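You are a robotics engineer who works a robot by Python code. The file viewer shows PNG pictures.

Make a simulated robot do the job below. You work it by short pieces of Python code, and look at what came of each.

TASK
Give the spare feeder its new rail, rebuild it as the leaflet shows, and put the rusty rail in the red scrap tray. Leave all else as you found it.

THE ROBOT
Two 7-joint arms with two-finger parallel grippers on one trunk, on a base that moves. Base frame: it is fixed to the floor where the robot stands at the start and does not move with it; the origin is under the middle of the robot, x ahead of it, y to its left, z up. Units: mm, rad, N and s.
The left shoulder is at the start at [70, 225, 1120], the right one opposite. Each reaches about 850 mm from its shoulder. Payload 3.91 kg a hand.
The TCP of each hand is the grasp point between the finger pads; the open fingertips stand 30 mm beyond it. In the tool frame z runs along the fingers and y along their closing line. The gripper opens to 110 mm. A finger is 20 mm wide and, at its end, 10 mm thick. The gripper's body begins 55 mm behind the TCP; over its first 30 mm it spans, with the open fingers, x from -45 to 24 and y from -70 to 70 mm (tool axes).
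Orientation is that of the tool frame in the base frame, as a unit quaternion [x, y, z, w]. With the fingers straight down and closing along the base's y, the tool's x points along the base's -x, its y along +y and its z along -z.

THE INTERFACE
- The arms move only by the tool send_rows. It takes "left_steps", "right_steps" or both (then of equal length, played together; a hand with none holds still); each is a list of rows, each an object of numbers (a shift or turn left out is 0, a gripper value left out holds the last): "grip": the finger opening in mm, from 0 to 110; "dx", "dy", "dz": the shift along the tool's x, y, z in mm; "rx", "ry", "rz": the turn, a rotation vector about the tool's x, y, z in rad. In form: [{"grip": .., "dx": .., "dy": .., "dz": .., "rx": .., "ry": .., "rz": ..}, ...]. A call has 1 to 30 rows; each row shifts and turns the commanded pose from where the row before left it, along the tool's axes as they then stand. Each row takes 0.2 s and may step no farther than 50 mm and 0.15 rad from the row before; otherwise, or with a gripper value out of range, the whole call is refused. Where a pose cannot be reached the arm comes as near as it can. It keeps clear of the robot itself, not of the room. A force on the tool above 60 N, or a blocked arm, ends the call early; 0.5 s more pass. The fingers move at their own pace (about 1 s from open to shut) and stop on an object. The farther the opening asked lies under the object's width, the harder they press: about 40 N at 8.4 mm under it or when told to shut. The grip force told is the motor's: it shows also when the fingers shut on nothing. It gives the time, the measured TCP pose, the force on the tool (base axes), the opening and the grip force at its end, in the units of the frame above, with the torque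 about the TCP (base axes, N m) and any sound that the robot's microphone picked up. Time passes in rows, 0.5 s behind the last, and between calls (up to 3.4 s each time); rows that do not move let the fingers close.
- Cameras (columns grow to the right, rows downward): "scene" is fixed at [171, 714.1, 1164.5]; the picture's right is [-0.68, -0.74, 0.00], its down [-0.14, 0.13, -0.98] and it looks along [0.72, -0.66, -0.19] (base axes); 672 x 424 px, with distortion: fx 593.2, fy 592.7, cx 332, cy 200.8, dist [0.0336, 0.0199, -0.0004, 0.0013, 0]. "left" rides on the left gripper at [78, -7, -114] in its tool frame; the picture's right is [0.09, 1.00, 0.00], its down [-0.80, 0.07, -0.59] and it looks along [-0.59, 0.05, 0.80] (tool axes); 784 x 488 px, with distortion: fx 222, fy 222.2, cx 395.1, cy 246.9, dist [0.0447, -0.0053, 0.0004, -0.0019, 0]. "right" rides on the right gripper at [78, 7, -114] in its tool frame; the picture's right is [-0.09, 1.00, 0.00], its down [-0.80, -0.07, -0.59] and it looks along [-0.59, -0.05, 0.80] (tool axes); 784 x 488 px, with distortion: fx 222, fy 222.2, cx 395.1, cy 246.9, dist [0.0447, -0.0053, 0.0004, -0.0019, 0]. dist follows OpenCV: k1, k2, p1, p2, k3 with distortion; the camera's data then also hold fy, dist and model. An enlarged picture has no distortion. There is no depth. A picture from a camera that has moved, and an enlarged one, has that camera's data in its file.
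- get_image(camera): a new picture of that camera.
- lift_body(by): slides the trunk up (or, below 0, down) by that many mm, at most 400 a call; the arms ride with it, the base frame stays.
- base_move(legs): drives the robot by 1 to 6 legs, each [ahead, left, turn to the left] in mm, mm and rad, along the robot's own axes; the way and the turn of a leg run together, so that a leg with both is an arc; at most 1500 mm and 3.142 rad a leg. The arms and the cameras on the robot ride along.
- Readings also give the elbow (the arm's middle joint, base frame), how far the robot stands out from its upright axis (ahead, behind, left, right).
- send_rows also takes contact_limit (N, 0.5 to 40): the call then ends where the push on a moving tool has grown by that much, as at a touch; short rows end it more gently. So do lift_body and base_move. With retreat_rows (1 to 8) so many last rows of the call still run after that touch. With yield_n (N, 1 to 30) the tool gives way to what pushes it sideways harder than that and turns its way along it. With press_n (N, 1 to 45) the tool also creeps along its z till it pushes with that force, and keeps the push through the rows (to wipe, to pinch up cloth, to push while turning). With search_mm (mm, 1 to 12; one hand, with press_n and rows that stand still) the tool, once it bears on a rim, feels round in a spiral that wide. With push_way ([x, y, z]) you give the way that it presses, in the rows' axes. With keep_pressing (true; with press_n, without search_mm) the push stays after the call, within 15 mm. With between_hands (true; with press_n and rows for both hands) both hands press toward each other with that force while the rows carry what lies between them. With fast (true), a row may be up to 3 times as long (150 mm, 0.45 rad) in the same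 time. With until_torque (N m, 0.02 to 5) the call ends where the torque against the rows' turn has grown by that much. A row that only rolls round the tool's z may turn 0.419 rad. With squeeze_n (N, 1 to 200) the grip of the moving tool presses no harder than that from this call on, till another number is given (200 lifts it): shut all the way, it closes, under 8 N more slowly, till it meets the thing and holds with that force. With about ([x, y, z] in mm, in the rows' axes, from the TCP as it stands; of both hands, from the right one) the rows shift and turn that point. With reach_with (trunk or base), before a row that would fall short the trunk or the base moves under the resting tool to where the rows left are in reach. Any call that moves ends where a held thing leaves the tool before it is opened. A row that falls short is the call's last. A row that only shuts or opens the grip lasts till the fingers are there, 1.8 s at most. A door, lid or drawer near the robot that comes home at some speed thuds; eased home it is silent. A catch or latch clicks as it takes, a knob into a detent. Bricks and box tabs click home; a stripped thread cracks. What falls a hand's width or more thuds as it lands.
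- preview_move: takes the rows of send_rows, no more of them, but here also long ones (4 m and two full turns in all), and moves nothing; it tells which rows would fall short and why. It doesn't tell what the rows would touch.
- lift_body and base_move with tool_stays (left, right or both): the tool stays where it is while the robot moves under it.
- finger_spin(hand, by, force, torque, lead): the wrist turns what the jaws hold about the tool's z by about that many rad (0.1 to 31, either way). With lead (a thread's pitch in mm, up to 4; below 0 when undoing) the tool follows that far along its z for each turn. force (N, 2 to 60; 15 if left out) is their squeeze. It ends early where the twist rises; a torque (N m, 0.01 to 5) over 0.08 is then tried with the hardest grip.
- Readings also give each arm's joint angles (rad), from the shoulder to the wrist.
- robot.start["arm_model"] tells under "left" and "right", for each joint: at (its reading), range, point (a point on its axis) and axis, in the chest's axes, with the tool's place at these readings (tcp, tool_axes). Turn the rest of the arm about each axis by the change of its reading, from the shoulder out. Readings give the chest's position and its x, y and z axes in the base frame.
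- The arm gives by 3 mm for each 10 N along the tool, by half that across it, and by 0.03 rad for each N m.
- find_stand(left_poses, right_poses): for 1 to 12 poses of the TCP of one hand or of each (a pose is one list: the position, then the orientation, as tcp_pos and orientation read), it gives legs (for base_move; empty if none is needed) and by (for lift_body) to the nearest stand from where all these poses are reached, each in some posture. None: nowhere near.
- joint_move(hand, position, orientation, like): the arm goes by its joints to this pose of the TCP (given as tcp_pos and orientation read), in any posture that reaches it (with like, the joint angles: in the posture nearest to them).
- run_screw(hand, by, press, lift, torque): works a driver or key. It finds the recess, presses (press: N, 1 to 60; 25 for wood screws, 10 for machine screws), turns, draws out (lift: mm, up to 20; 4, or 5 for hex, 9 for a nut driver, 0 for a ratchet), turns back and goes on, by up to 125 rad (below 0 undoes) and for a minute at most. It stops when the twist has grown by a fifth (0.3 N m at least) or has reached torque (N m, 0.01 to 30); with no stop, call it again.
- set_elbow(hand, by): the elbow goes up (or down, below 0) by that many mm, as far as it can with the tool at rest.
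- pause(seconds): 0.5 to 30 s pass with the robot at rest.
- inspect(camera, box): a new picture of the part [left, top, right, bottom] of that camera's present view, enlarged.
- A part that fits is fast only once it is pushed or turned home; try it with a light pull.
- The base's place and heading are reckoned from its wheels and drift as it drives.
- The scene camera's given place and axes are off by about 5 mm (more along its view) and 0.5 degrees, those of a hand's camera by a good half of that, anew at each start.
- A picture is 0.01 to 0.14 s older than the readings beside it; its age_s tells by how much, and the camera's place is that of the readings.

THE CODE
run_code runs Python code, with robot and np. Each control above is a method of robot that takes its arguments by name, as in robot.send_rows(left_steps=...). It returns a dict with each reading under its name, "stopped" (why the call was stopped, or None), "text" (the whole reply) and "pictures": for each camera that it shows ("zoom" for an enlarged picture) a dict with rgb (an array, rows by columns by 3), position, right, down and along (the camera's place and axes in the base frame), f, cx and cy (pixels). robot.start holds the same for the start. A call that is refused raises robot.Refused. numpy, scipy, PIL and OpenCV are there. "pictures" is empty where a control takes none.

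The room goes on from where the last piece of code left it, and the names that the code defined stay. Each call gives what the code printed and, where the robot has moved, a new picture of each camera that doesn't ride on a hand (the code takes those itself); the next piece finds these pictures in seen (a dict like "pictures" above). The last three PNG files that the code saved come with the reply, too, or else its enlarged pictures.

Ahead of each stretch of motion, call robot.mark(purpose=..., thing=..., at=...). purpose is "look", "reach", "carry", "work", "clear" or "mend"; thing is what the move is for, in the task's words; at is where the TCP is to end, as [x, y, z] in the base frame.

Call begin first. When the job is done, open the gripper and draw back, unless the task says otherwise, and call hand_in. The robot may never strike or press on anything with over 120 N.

Request:
begin()

```text
The code runs in /workdir/runs/start0.
time_s: 0.0
left_tcp_pos: [397.4, 196.3, 1129.3]
left_orientation: [0.001, 1.0, 0.0, 0.0]
left_wrist_force: [0.3, 0.0, 0.3]
left_ft_torque: [-0.05, -0.02, -0.02]
left_gripper_width: 110.0
left_grip_force: 0.1
left_joint angles: [-0.281, 2.555, 0.859, 1.911, -1.463, 0.974, 2.553]
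left_elbow: [153.9, 376.7, 1363.4]
right_tcp_pos: [450.1, -242.6, 1075.4]
right_orientation: [0.001, 1.0, 0.001, 0.0]
right_wrist_force: [-0.2, -0.4, 0.5]
right_ft_torque: [-0.02, -0.01, 0.0]
right_gripper_width: 109.7
right_grip_force: 0.1
right_joint angles: [-0.367, 2.555, 0.649, 1.845, -1.281, 0.855, 2.494]
right_elbow: [175.6, -381.4, 1350.4]
trunk travel left (down, up): [-615.0, 325.0]
robot x, y, heading: [-1.7, -0.9, -0.0]
stands out: [502.0, 265.0, 455.0, 461.0]
chest position: [3.7, 0.5, 1119.4]
chest axes: [[1.0, 0.0, -0.0033], [0.0, 1.0, 0.0001], [0.0033, -0.0001, 1.0]]
at 0 s; pictures: scene
```

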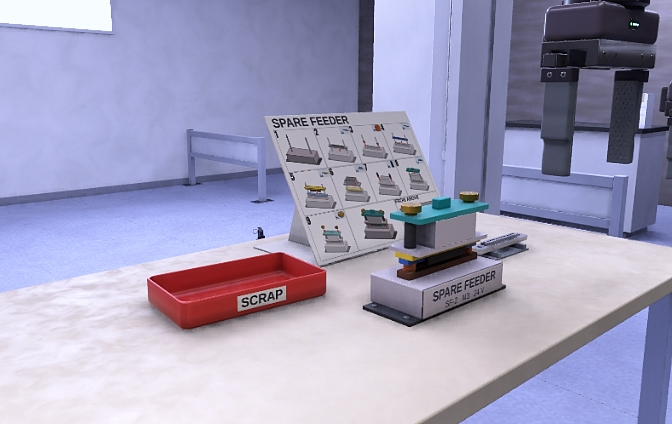

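```python
from PIL import Image
import cv2, os
def save(p, name, scale=1):
    im = Image.fromarray(p['rgb'])
    if scale!=1: im = im.resize((int(im.width*scale), int(im.height*scale)), Image.LANCZOS)
    im.save(name)
print(robot.start.keys())
r = robot.inspect(camera='scene', box=[255,100,445,270]); z=r['pictures']['zoom']; save(z,'a.png'); print(z['rgb'].shape, {k:v for k,v in z.items() if k!='rgb'})
r = robot.inspect(camera='scene', box=[350,180,540,335]); z=r['pictures']['zoom']; save(z,'b.png')
print(r['text'])
print(robot.start['arm_model'])
```

```text
dict_keys(['stopped', 'text', 'time_s', 'left_tcp_pos', 'left_orientation', 'left_wrist_force', 'left_ft_torque', 'left_gripper_width', 'left_grip_force', 'left_joint angles', 'left_elbow', 'right_tcp_pos', 'right_orientation', 'right_wrist_force', 'right_ft_torque', 'right_gripper_width', 'right_grip_force', 'right_joint angles', 'right_elbow', 'trunk travel left (down, up)', 'robot x, y, heading', 'stands out', 'chest position', 'chest axes', 'pictures', 'arm_model'])
(422, 672, 3) {'position': array([ 171. ,  714.1, 1164.5]), 'right': array([-0.6751, -0.7377,  0.    ]), 'down': array([-0.1386,  0.1268, -0.9822]), 'along': array([ 0.7246, -0.6631, -0.1878]), 'f': 1473.8, 'cx': 291.4, 'cy': 250.3, 'age_s': 0.136}
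2.73 times; it has an f, cx and cy of its own
{'left': {'at': [-0.28117, 2.55499, 0.858, 1.91079, -1.46259, 0.97337, 2.55394], 'range': [[-1.15192, 2.96706], [-0.40143, 2.56563], [-2.56563, 2.56563], [0.03491, 2.51327], [-1.46608, 1.46608], [-2.00713, 2.00713], [-3.00197, 3.00197]], 'point': [[66.3, 155.2, 0.4], [66.3, 225.2, 0.4], [86.9, 275.0, 72.5], [149.7, 378.6, 245.1], [337.1, 163.0, 245.6], [389.0, 197.3, 203.7], [389.4, 197.2, 148.7]], 'axis': [[0.0, -1.0, 0.0001], [0.9616, 0.0, -0.2744], [-0.2285, -0.5536, -0.8008], [0.6282, 0.5445, -0.5557], [-0.4634, -0.3118, -0.8294], [-0.5534, 0.8329, -0.0039], [-0.006, 0.0007, 1.0]], 'slides': [False, False, False, False, False, False, False], 'tcp': [390.2, 197.2, 13.7], 'tool_axes': [[-1.0, 0.0011, -0.006], [0.0011, 1.0, -0.0006], [0.006, -0.0007, -1.0]]}, 'right': {'at': [-0.36582, 2.55464, 0.64874, 1.84499, -1.2816, 0.85521, 2.49373], 'range': [[-1.15192, 2.96706], [-0.40143, 2.56563], [-2.56563, 2.56563], [0.03491, 2.51327], [-1.46608, 1.46608], [-2.00713, 2.00713], [-3.00197, 3.00197]], 'point': [[66.3, -154.8, 0.4], [66.3, -224.8, 0.4], [92.9, -274.7, 70.5], [172.2, -380.9, 234.6], [396.7, -208.1, 198.0], [442.2, -242.2, 149.0], [442.5, -242.2, 94.0]], 'axis': [[0.0, -1.0, 0.0001], [-0.935, 0.0001, 0.3547], [0.2953, -0.5538, 0.7786], [-0.4084, 0.6635, 0.6269], [0.5182, -0.3968, 0.7576], [0.6038, 0.7971, 0.0045], [0.0063, 0.0009, -1.0]], 'slides': [False, False, False, False, False, False, False], 'tcp': [443.4, -242.1, -41.0], 'tool_axes': [[-1.0, 0.0004, -0.0063], [0.0004, 1.0, 0.0009], [0.0063, 0.0009, -1.0]]}}
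at 0 s; pictures: a.png, b.png
```

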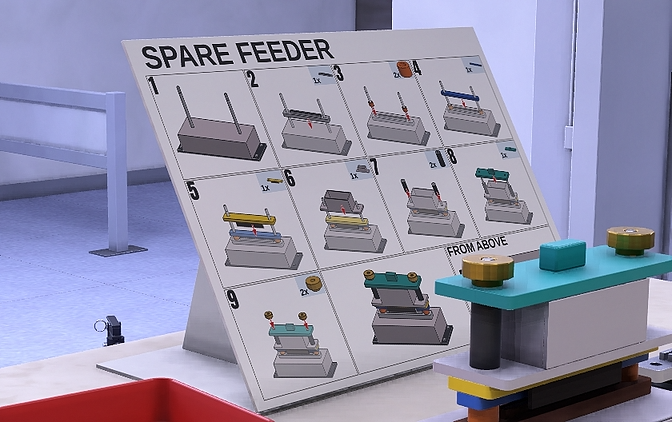

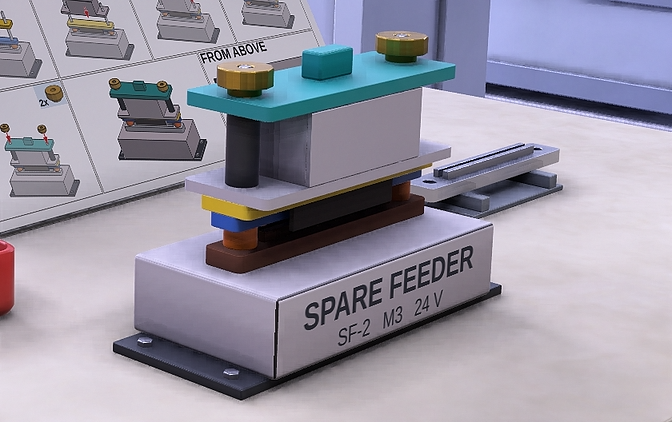

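```python
L0 = robot.get_image(camera='left')['pictures']['left']; save(L0,'l.png',1.5)
R0 = robot.get_image(camera='right')['pictures']['right']; save(R0,'r.png',1.5)
S0 = robot.get_image(camera='scene')['pictures']['scene']; save(S0,'s.png',2)
for p in (L0,R0,S0): print({k:v for k,v in p.items() if k!='rgb'})
```

```text
{'position': array([ 319. ,  189.2, 1245.7]), 'right': array([-8.590e-02,  9.963e-01, -1.000e-04]), 'down': array([0.8016, 0.0692, 0.5939]), 'along': array([ 0.5916,  0.0508, -0.8046]), 'f': 222.0, 'cx': 395.1, 'cy': 246.9, 'fy': 222.2, 'dist': array([ 0.0447, -0.0053,  0.0004, -0.0019,  0.    ]), 'model': 'radial', 'age_s': 0.128}
{'position': array([ 371.9, -233.9, 1188.1]), 'right': array([ 9.020e-02,  9.959e-01, -3.000e-04]), 'down': array([ 0.8001, -0.0723,  0.5955]), 'along': array([ 0.5931, -0.0539, -0.8033]), 'f': 222.0, 'cx': 395.1, 'cy': 246.9, 'fy': 222.2, 'dist': array([ 0.0447, -0.0053,  0.0004, -0.0019,  0.    ]), 'model': 'radial', 'age_s': 0.134}
{'position': array([ 171. ,  714.1, 1164.5]), 'right': array([-0.6751, -0.7377,  0.    ]), 'down': array([-0.1386,  0.1268, -0.9822]), 'along': array([ 0.7246, -0.6631, -0.1878]), 'f': 593.2, 'cx': 332.0, 'cy': 200.8, 'fy': 592.7, 'dist': array([ 0.0336,  0.0199, -0.0004,  0.0013,  0.    ]), 'model': 'radial', 'age_s': 0.136}
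at 0 s; pictures: l.png, r.png, s.png
```

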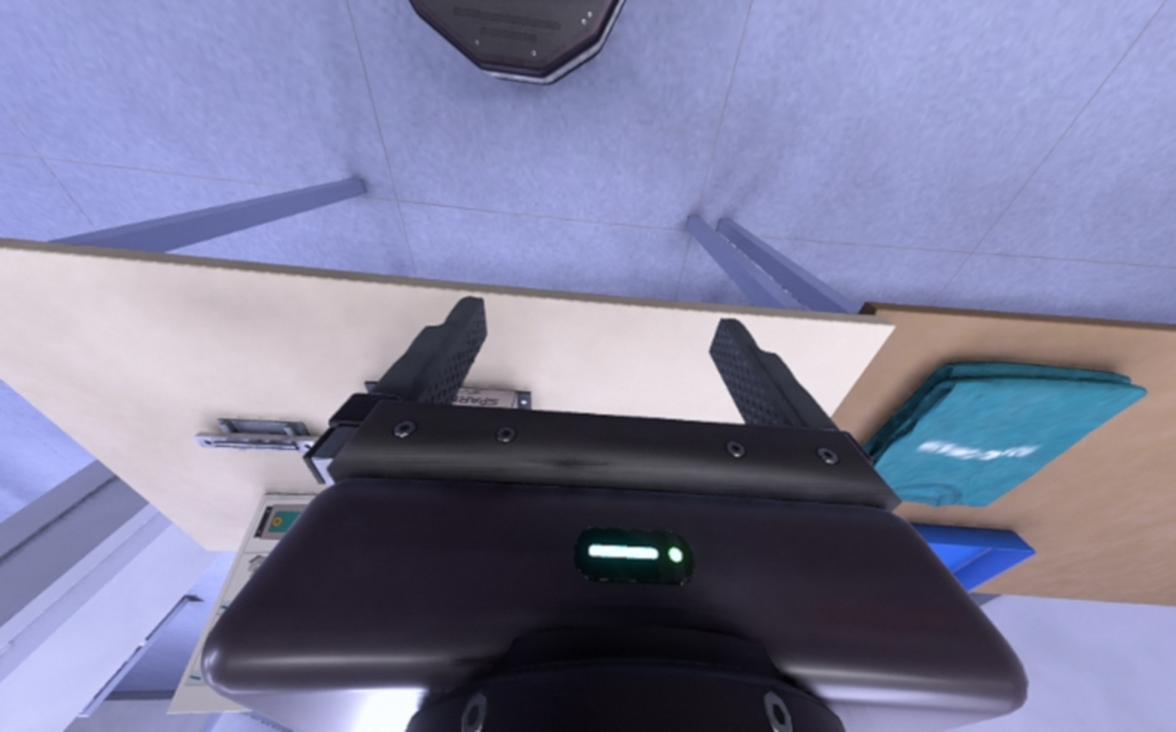

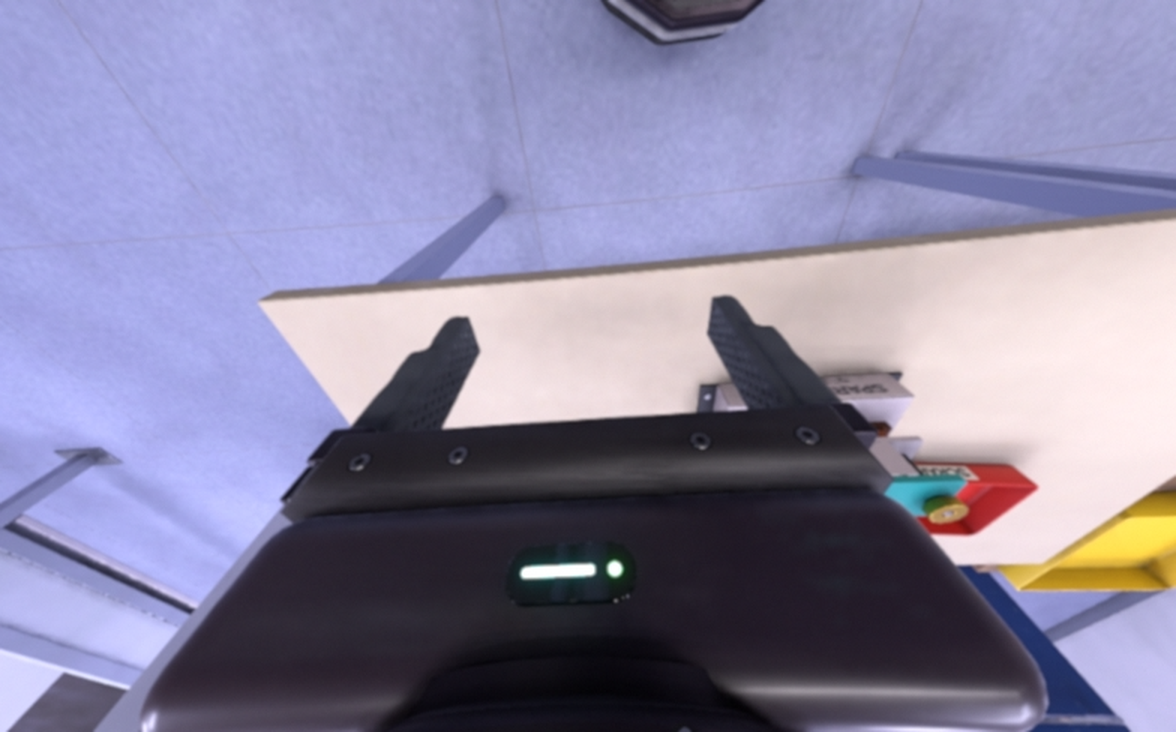

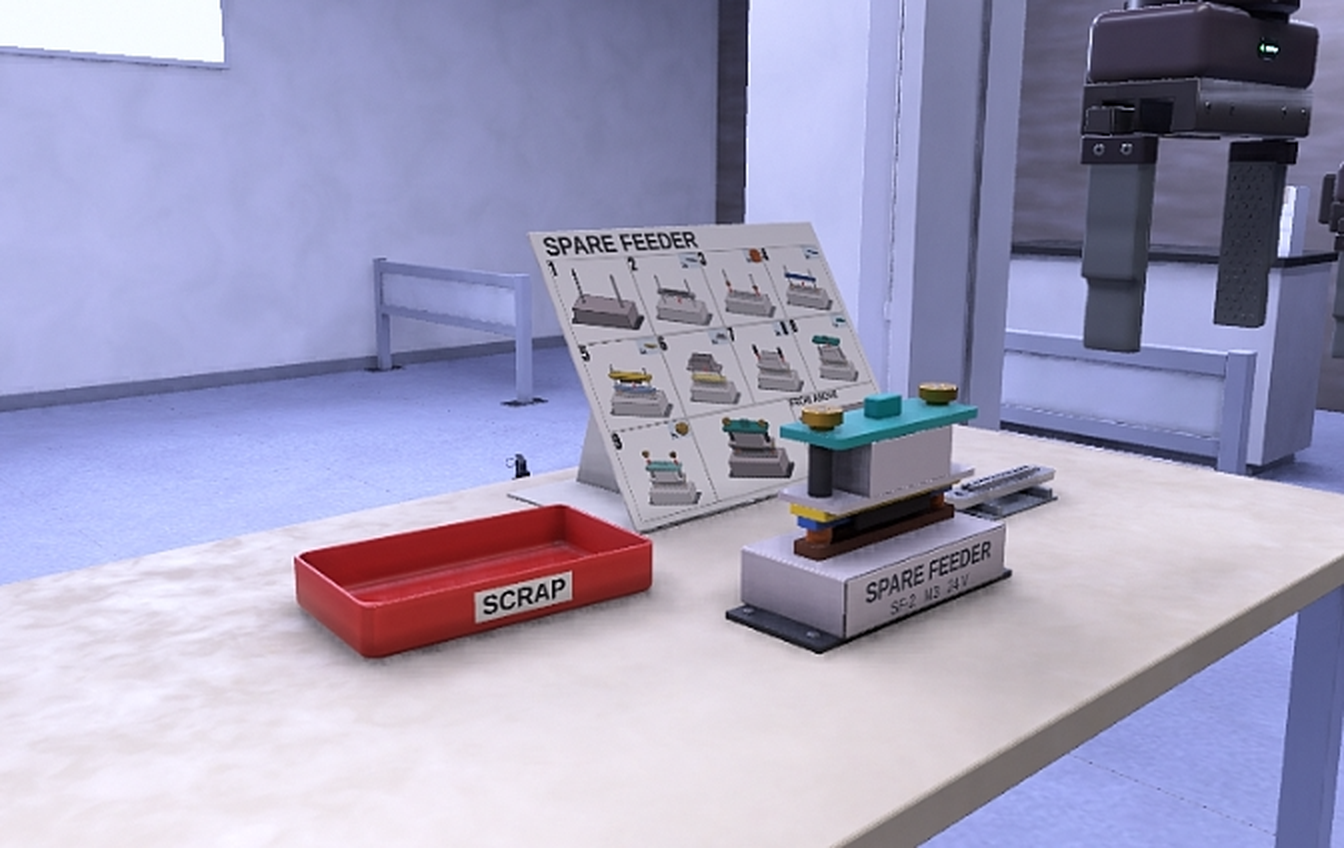

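```python
def zoom(cam, box, name=None, scale=1):
    z = robot.inspect(camera=cam, box=[int(b) for b in box])['pictures']['zoom']
    if name: save(z,name,scale)
    return z
zoom('scene',[268,118,358,175],'a.png',2)
zoom('scene',[335,118,425,175],'b.png',2)
zoom('scene',[282,160,372,217],'c.png',2)
```

```text
at 0 s; pictures: a.png, b.png, c.png
```

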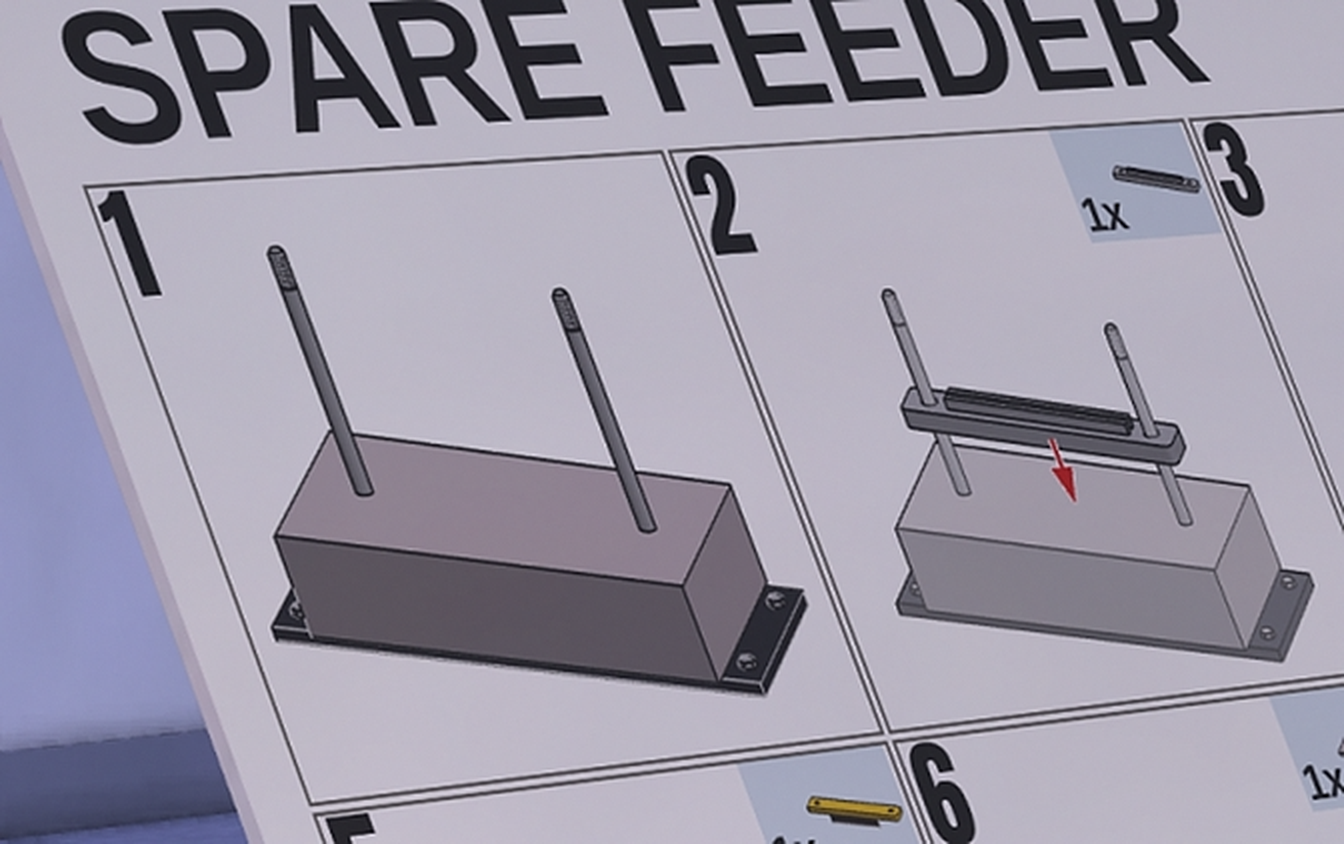

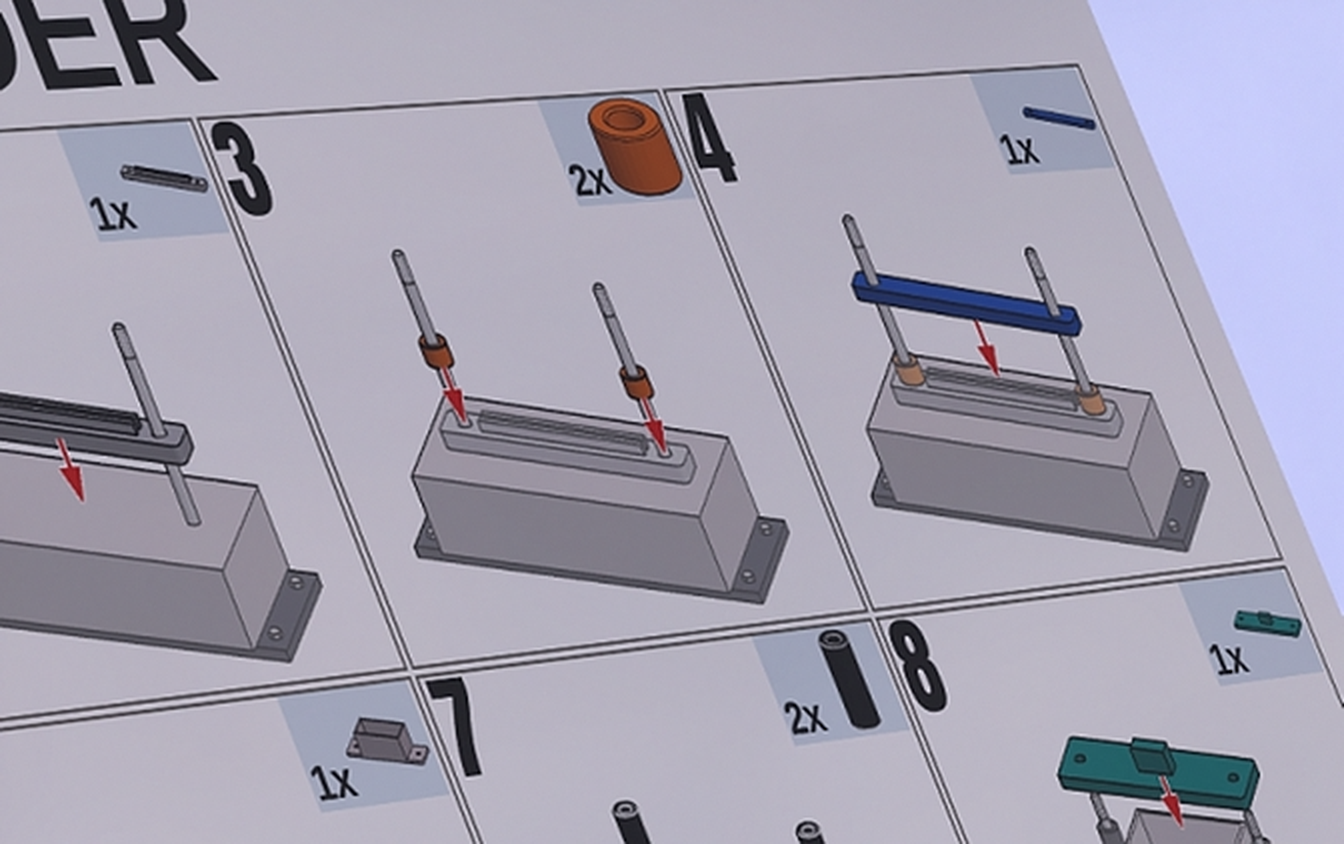

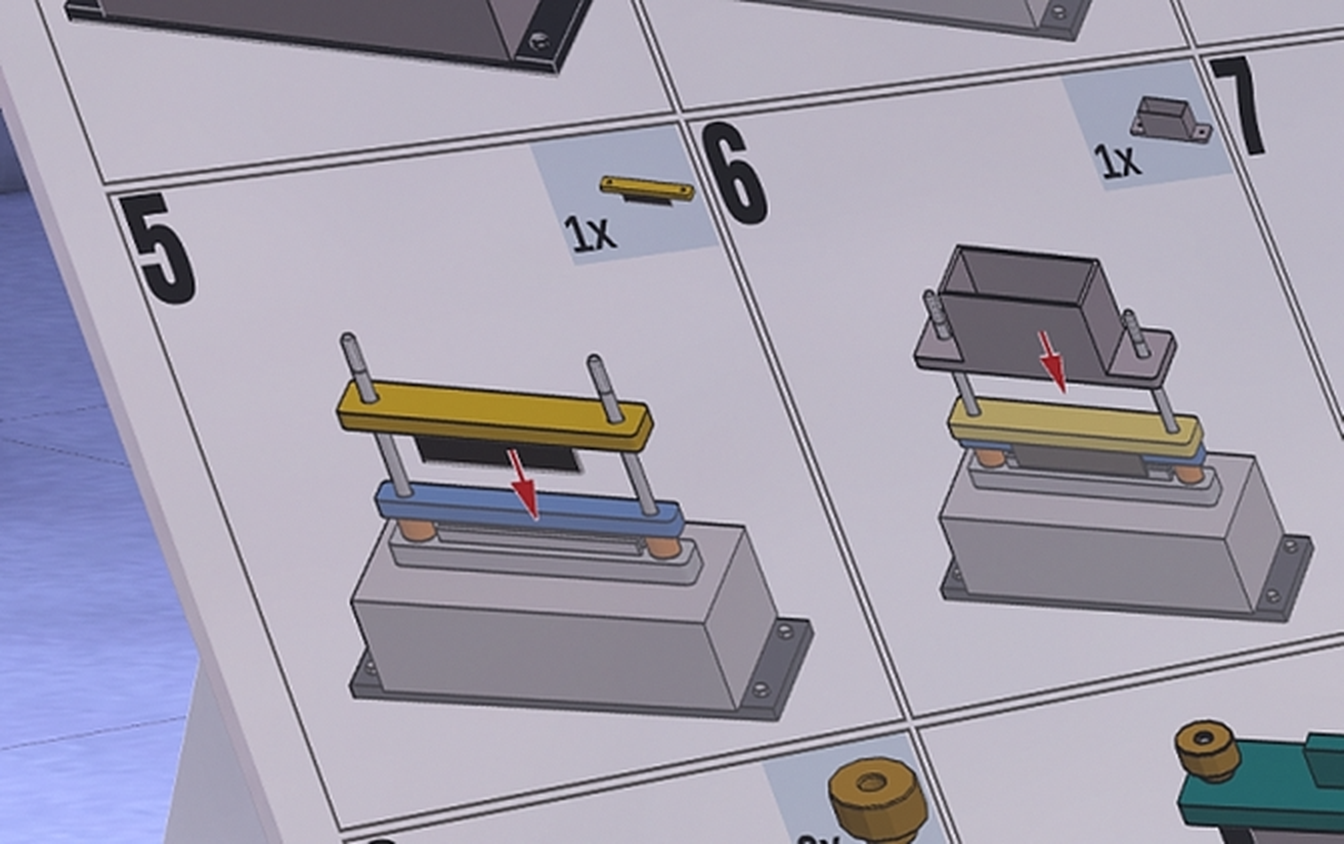

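```python
zoom('scene',[355,152,445,209],'a.png',2)
zoom('scene',[305,203,405,266],'b.png',2)
zoom('scene',[465,220,545,270],'c.png',2)
```

```text
at 0 s; pictures: a.png, b.png, c.png
```

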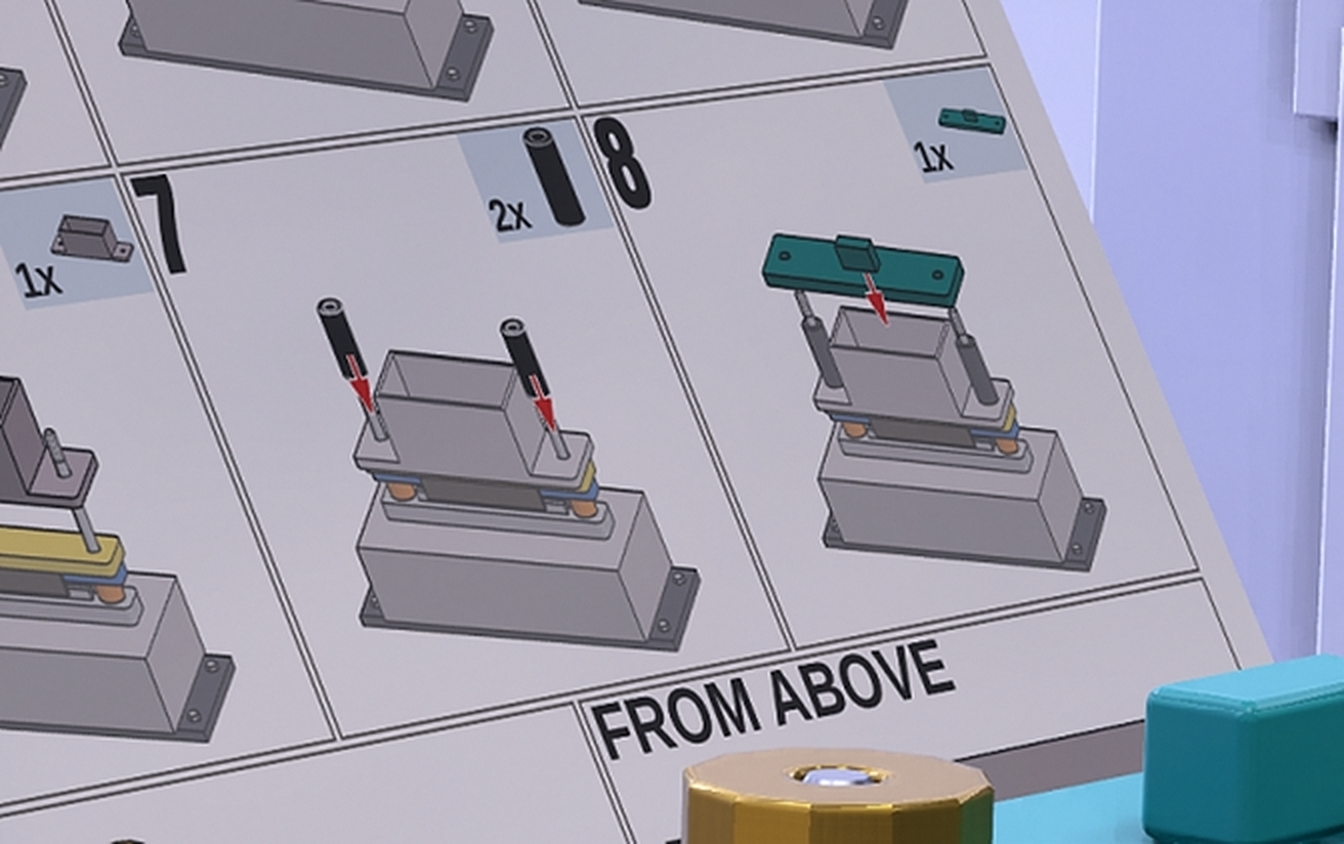

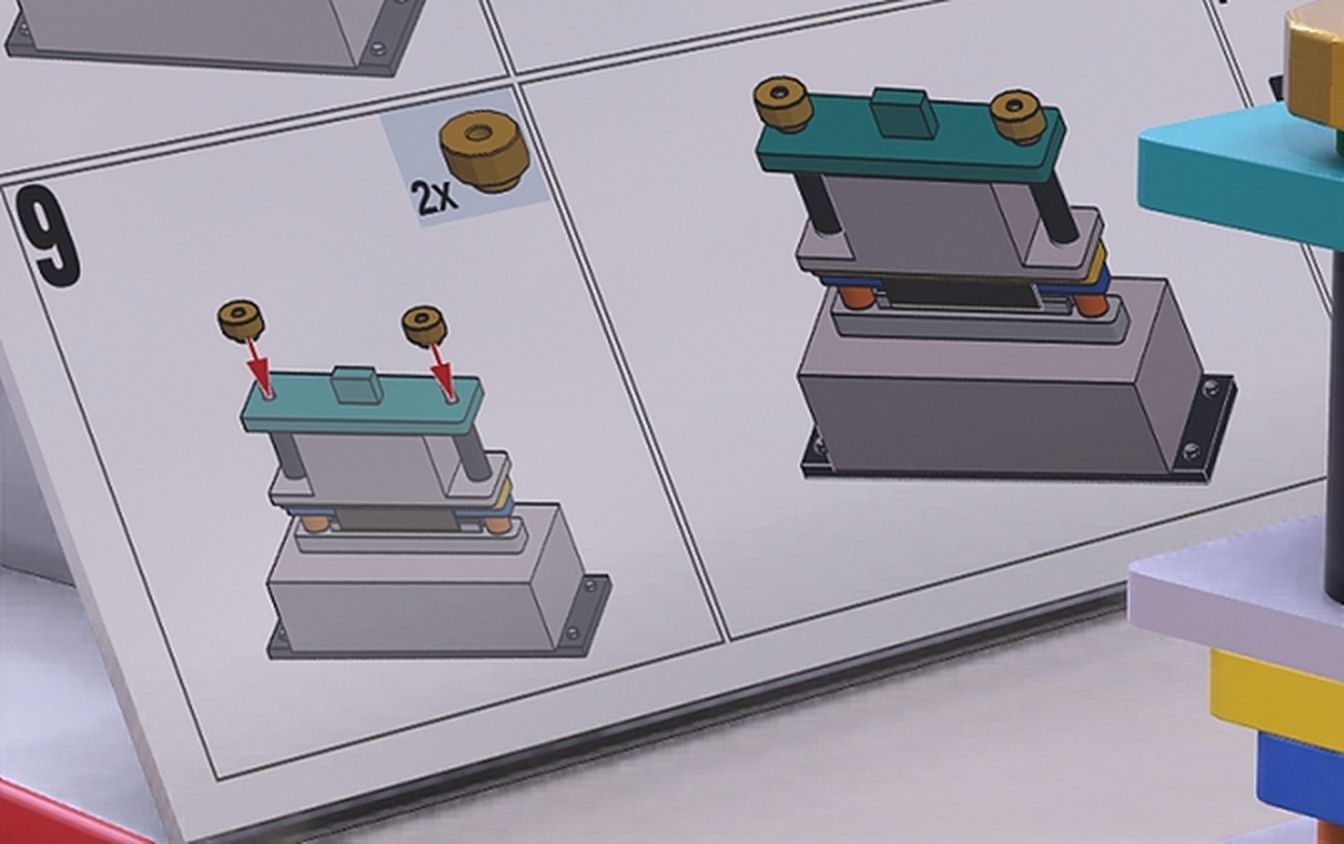

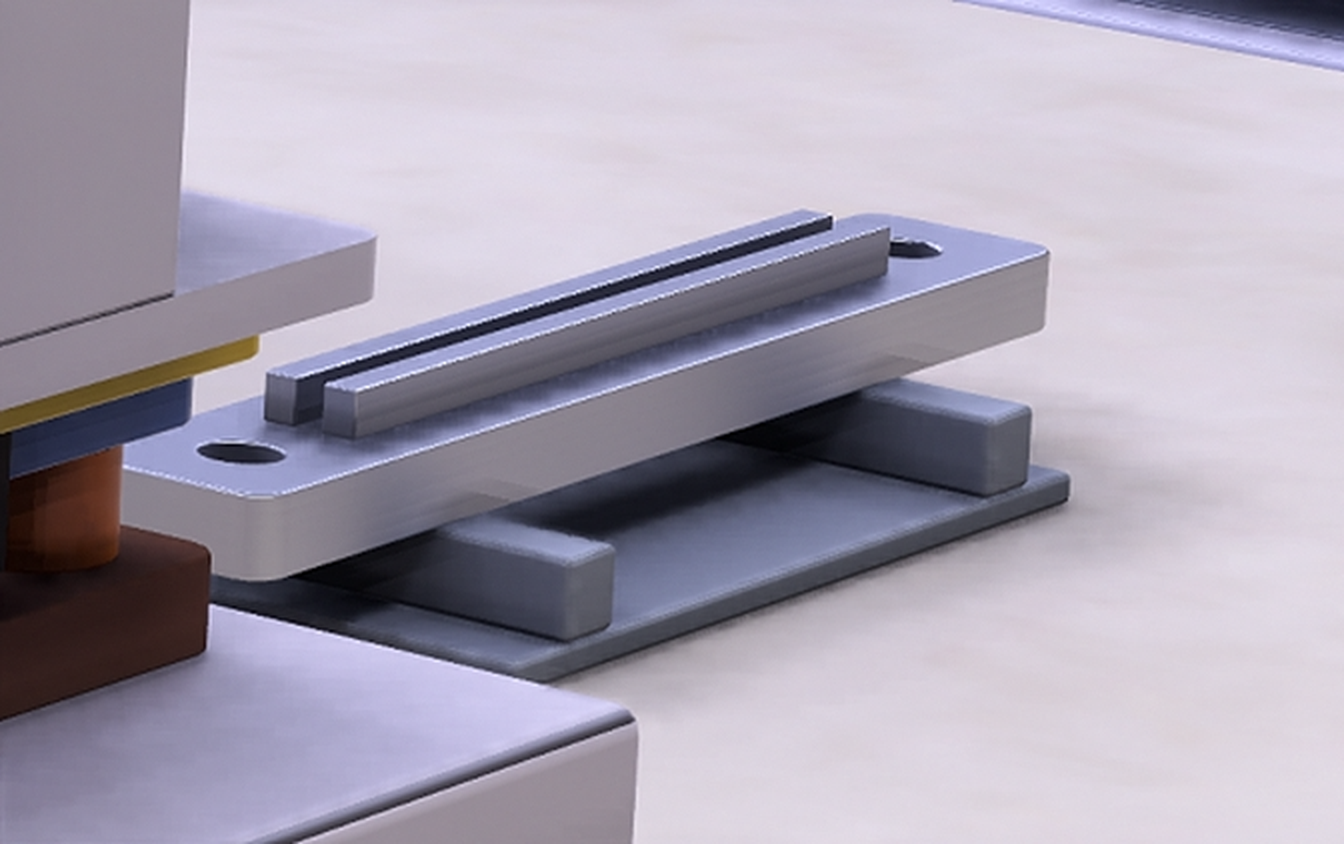

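```python
zoom('scene',[380,185,490,254],'a.png',2)
zoom('scene',[385,230,485,293],'b.png',2)
zoom('scene',[355,260,465,329],'c.png',2)
```

```text
at 0 s; pictures: a.png, b.png, c.png
```

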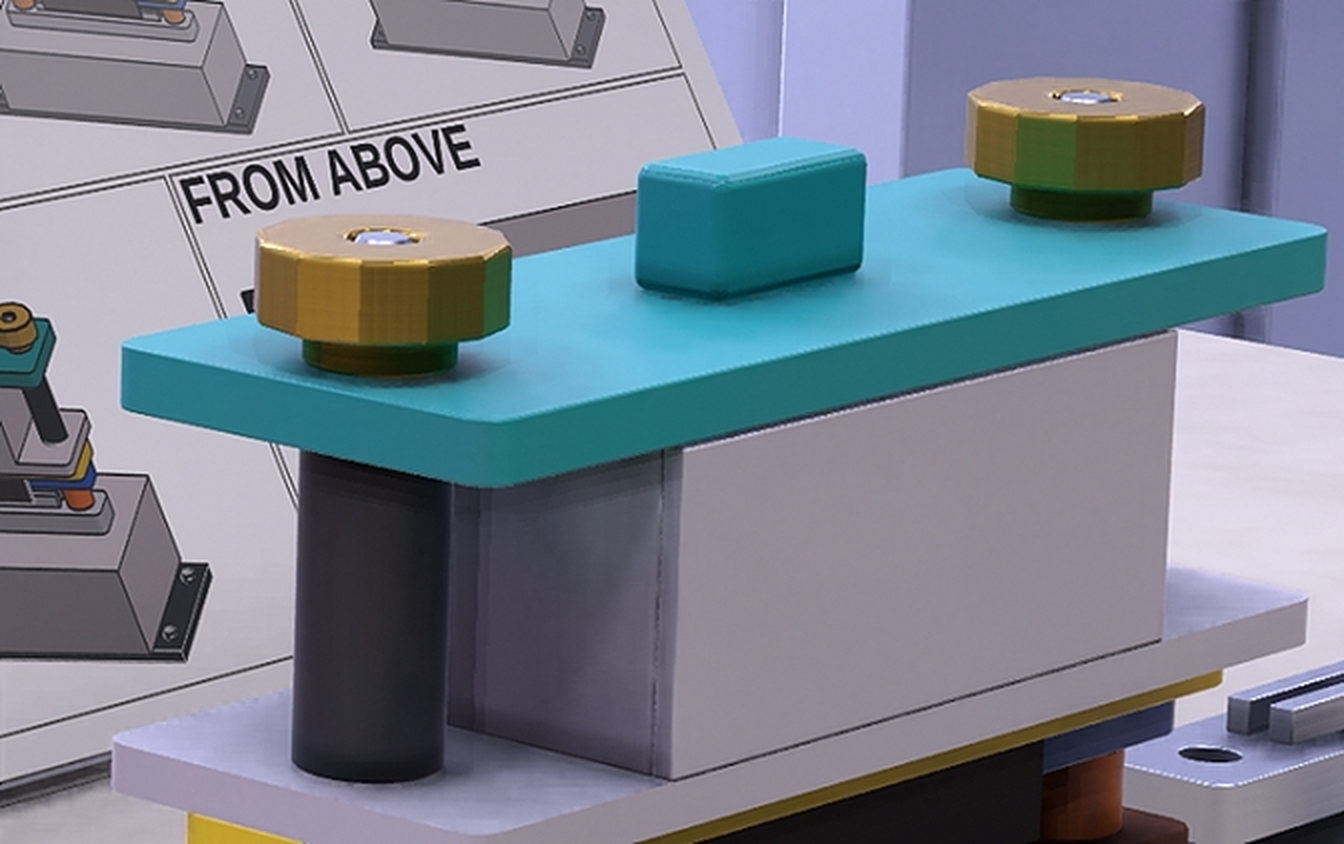

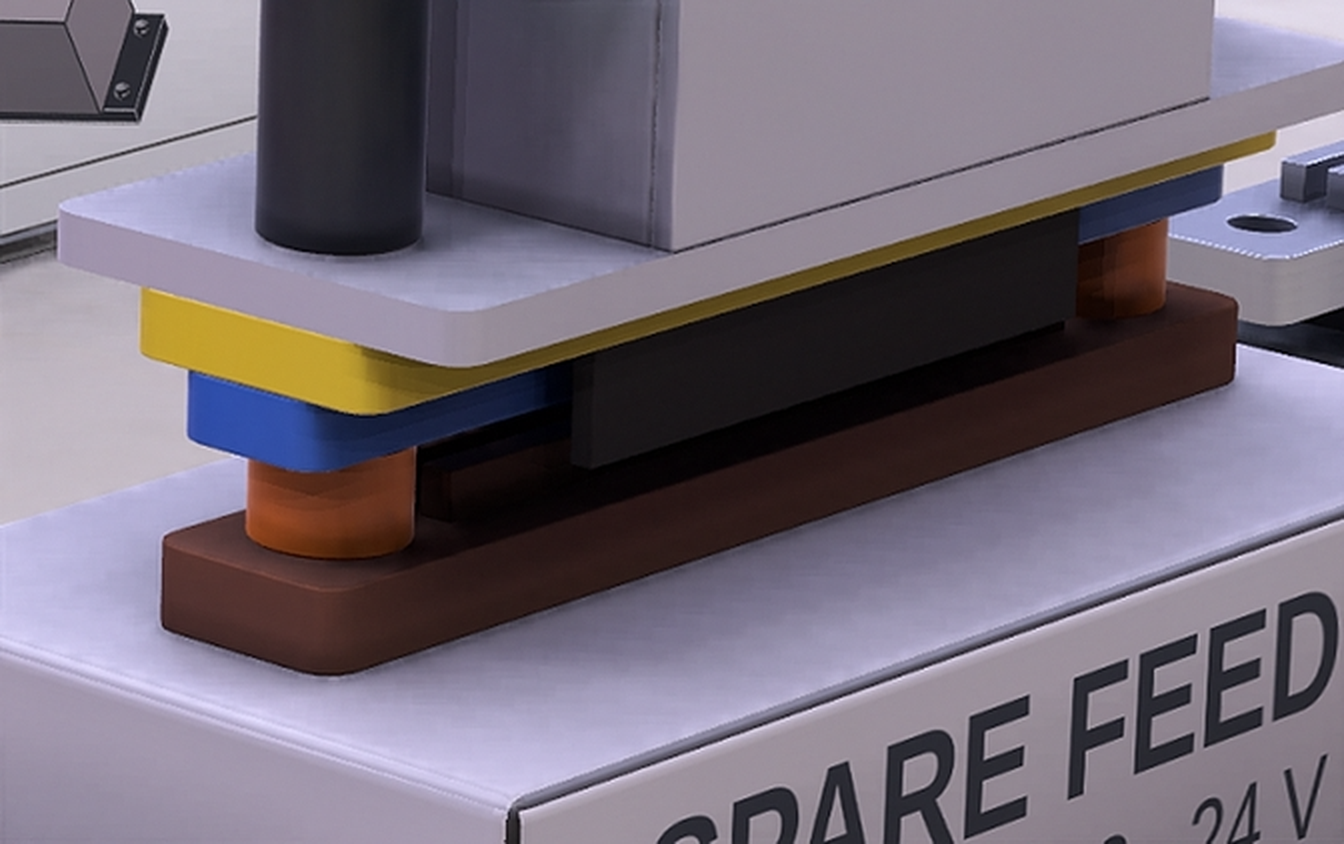

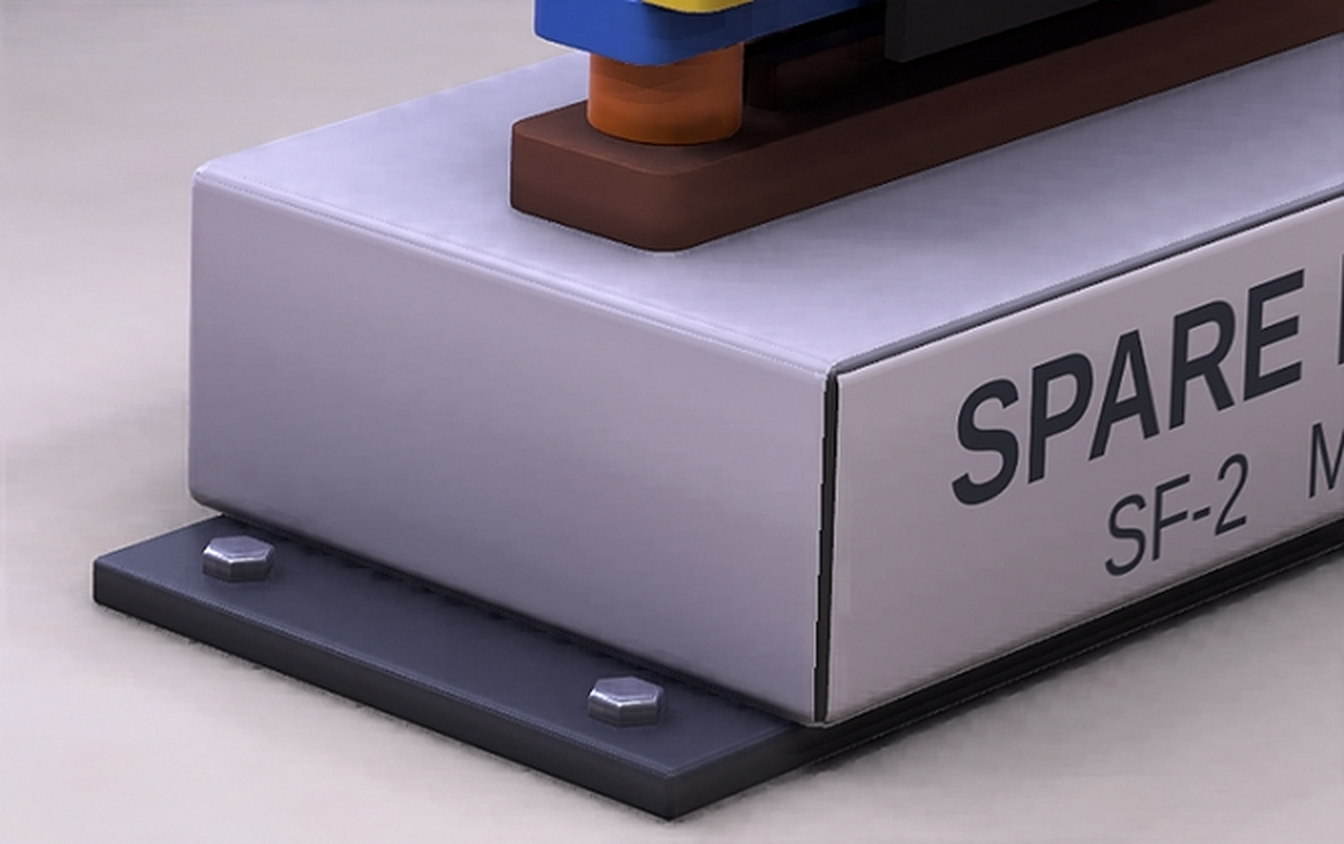

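```python
ZR1 = zoom('right',[540,235,700,365],'a.png',1.5)
ZL1 = zoom('left',[120,255,250,335],'b.png',1.5)
ZL2 = zoom('left',[235,235,365,315],'c.png',1.5)
for p in (ZR1,ZL1,ZL2): print(p['rgb'].shape,{k:v for k,v in p.items() if k!='rgb'})
```

```text
(488, 784, 3) {'position': array([ 371.9, -233.9, 1188.1]), 'right': array([ 9.020e-02,  9.959e-01, -3.000e-04]), 'down': array([ 0.8001, -0.0723,  0.5955]), 'along': array([ 0.5931, -0.0539, -0.8033]), 'f': 856.1, 'cx': -439.2, 'cy': 45.0, 'age_s': 0.134}
(488, 784, 3) {'position': array([ 319. ,  189.2, 1245.7]), 'right': array([-8.590e-02,  9.963e-01, -1.000e-04]), 'down': array([0.8016, 0.0692, 0.5939]), 'along': array([ 0.5916,  0.0508, -0.8046]), 'f': 1387.3, 'cx': 1645.3, 'cy': -47.4, 'age_s': 0.128}
(488, 784, 3) {'position': array([ 319. ,  189.2, 1245.7]), 'right': array([-8.590e-02,  9.963e-01, -1.000e-04]), 'down': array([0.8016, 0.0692, 0.5939]), 'along': array([ 0.5916,  0.0508, -0.8046]), 'f': 1364.1, 'cx': 963.5, 'cy': 72.8, 'age_s': 0.128}
at 0 s; pictures: a.png, b.png, c.png
```

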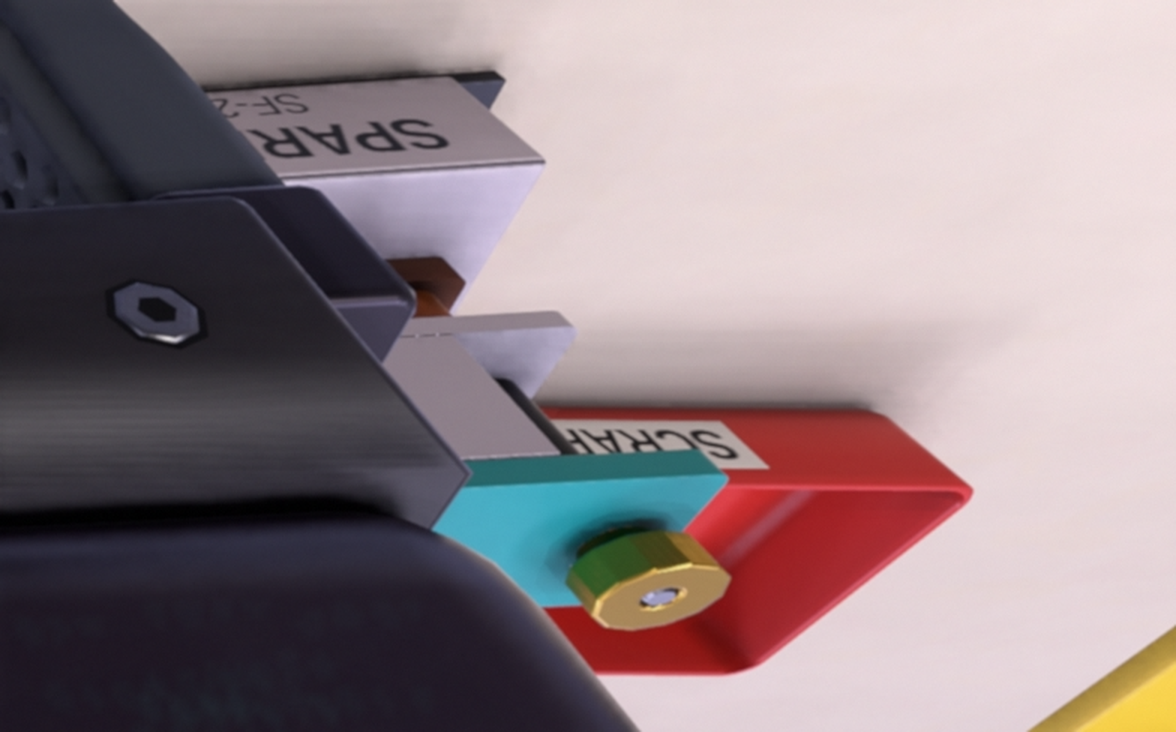

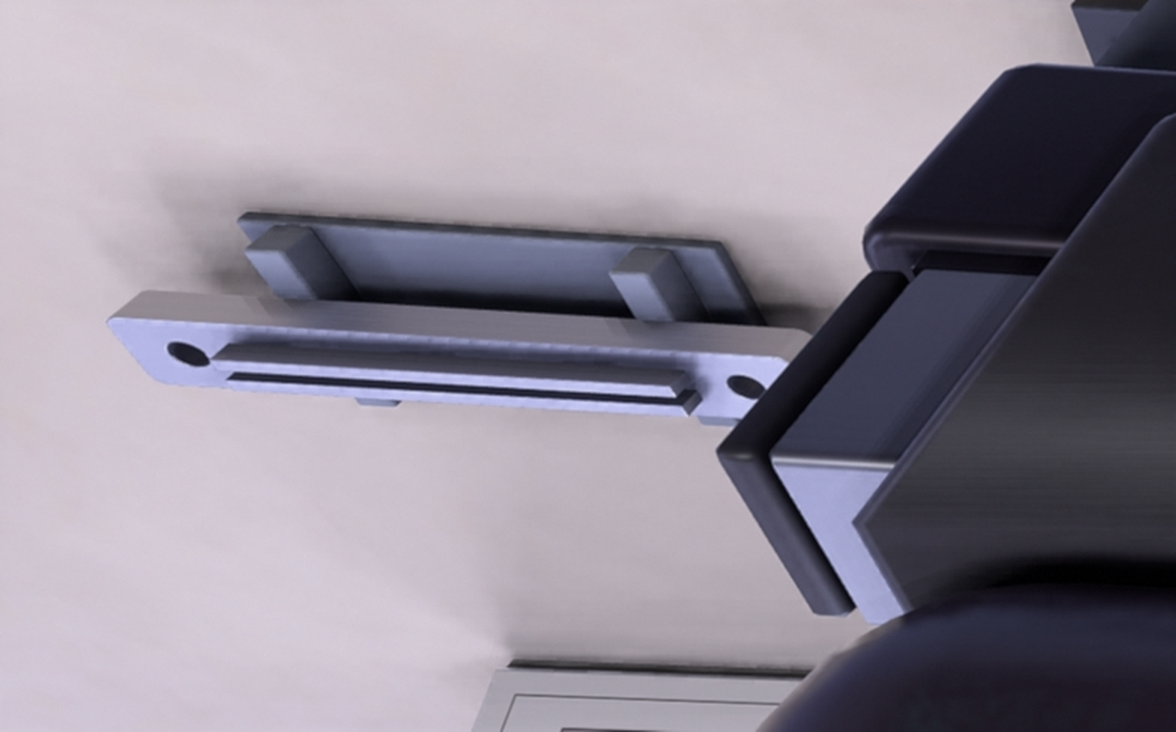

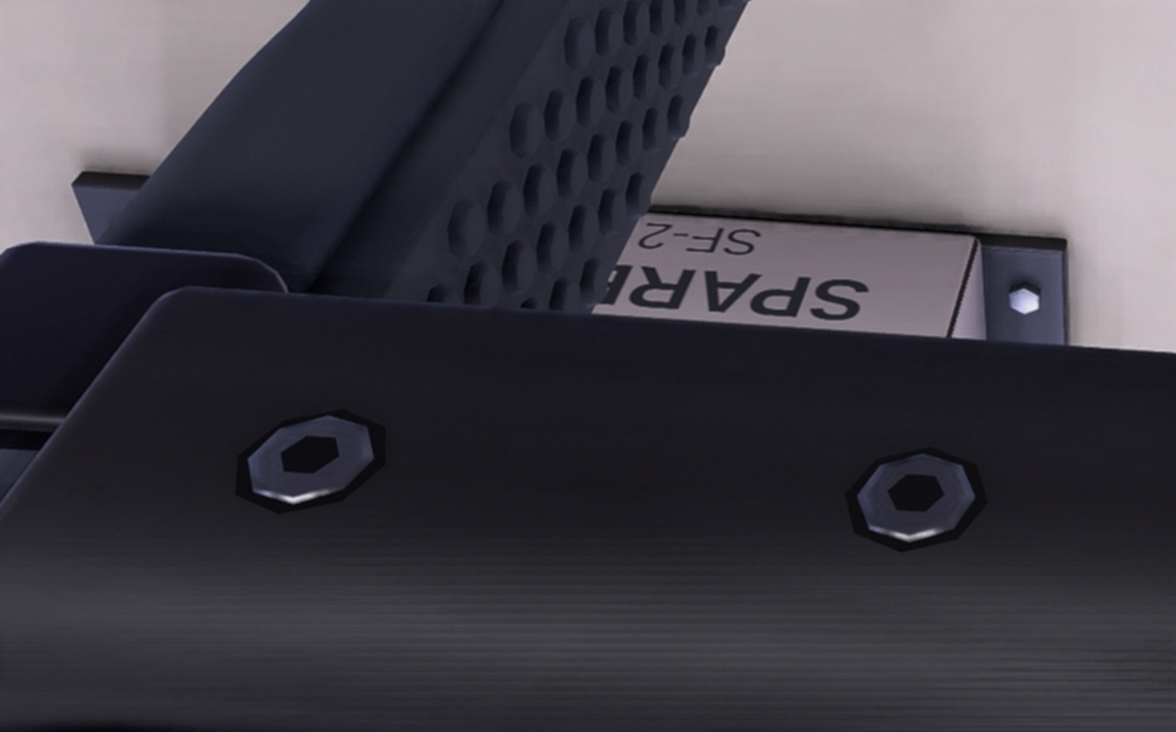

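```python
from scipy.spatial.transform import Rotation as Rot
from scipy.optimize import least_squares
np.set_printoptions(precision=2, suppress=True, linewidth=160)
def ray(p,u,v):
    if 'dist' in p:
        K=np.array([[p['f'],0,p['cx']],[0,p['fy'],p['cy']],[0,0,1.]])
        x,y=cv2.undistortPoints(np.array([[[u,v]]],float),K,np.array(p['dist']))[0,0]
    else:
        x,y=(u-p['cx'])/p['f'],(v-p['cy'])/p['f']
    d=np.array(p['along'])+x*np.array(p['right'])+y*np.array(p['down'])
    return np.array(p['position'],float), d/np.linalg.norm(d)
def proj(p,P):
    P=np.atleast_2d(np.array(P,float))-p['position']
    c=np.stack([P@p['right'],P@p['down'],P@p['along']],1)
    x=c[:,0]/c[:,2]; y=c[:,1]/c[:,2]
    if 'dist' in p:
        k1,k2,p1,p2,k3=p['dist']; r2=x*x+y*y; g=1+k1*r2+k2*r2**2+k3*r2**3
        x,y=x*g+2*p1*x*y+p2*(r2+2*x*x), y*g+p1*(r2+2*y*y)+2*p2*x*y
    return np.stack([p['f']*x+p['cx'],p.get('fy',p['f'])*y+p['cy']],1)
def tri(*rays):
    A=np.zeros((3,3));b=np.zeros(3)
    for o,d in rays:
        M=np.eye(3)-np.outer(d,d);A+=M;b+=M@o
    X=np.linalg.solve(A,b)
    return X,[float(np.round(np.linalg.norm(np.cross(X-o,d)),2)) for o,d in rays]
def onz(r,z):
    o,d=r; return o+d*(z-o[2])/d[2]
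def sr(p,u,v,s): # pixel in an image scaled by s
    return ray(p,(u+.5)/s-.5,(v+.5)/s-.5)
ZS_top=zoom('scene',[380,185,490,254]); ZS_mid=zoom('scene',[385,230,485,293]); ZS_base=zoom('scene',[355,260,465,329]); ZS_rail=zoom('scene',[465,220,545,270])
print('stud L',tri(sr(ZS_top,385,238,2),sr(ZR1,660,597,1.5)))
print('box corner',tri(sr(ZS_base,832,368,2),sr(ZR1,543,162,1.5)))
print('plate corner bottom',tri(sr(ZS_base,672,820,2),sr(ZR1,497,71,1.5),sr(ZL2,1066,238,1.5)))
print('plate corner top',tri(sr(ZS_base,672,778,2),sr(ZR1,505,80,1.5),sr(ZL2,1067,250,1.5)))
print('bolt',tri(sr(ZS_base,626,688,2),sr(ZL2,1024,301,1.5)))
print('rail hole near',tri(sr(ZS_rail,241,452,2),sr(ZL1,746,386,1.5)))
print('rail hole far',tri(sr(ZS_rail,905,247,2),sr(ZL1,188,354,1.5)))
print('stand corner',tri(sr(ZS_rail,1068,478,2),sr(ZL1,238,220,1.5)))
```

```text
stud L (array([ 704.69,   74.28, 1003.13]), [1.81, 1.81])
box corner (array([655.98, 103.12, 894.16]), [0.52, 0.52])
plate corner bottom (array([659.89, 123.29, 846.51]), [1.49, 1.11, 1.76])
plate corner top (array([660.25, 123.49, 850.94]), [1.07, 0.65, 1.15])
bolt (array([677.69, 111.39, 852.34]), [0.56, 0.56])
rail hole near (array([ 796.39, -242.1 ,  862.55]), [0.49, 0.49])
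rail hole far (array([ 798.4 , -389.19,  861.11]), [0.89, 0.89])
stand corner (array([ 768.37, -378.18,  839.58]), [1.09, 1.09])
at 0 s; pictures: 020_zoom.png, 021_zoom.png, 022_zoom.png
```

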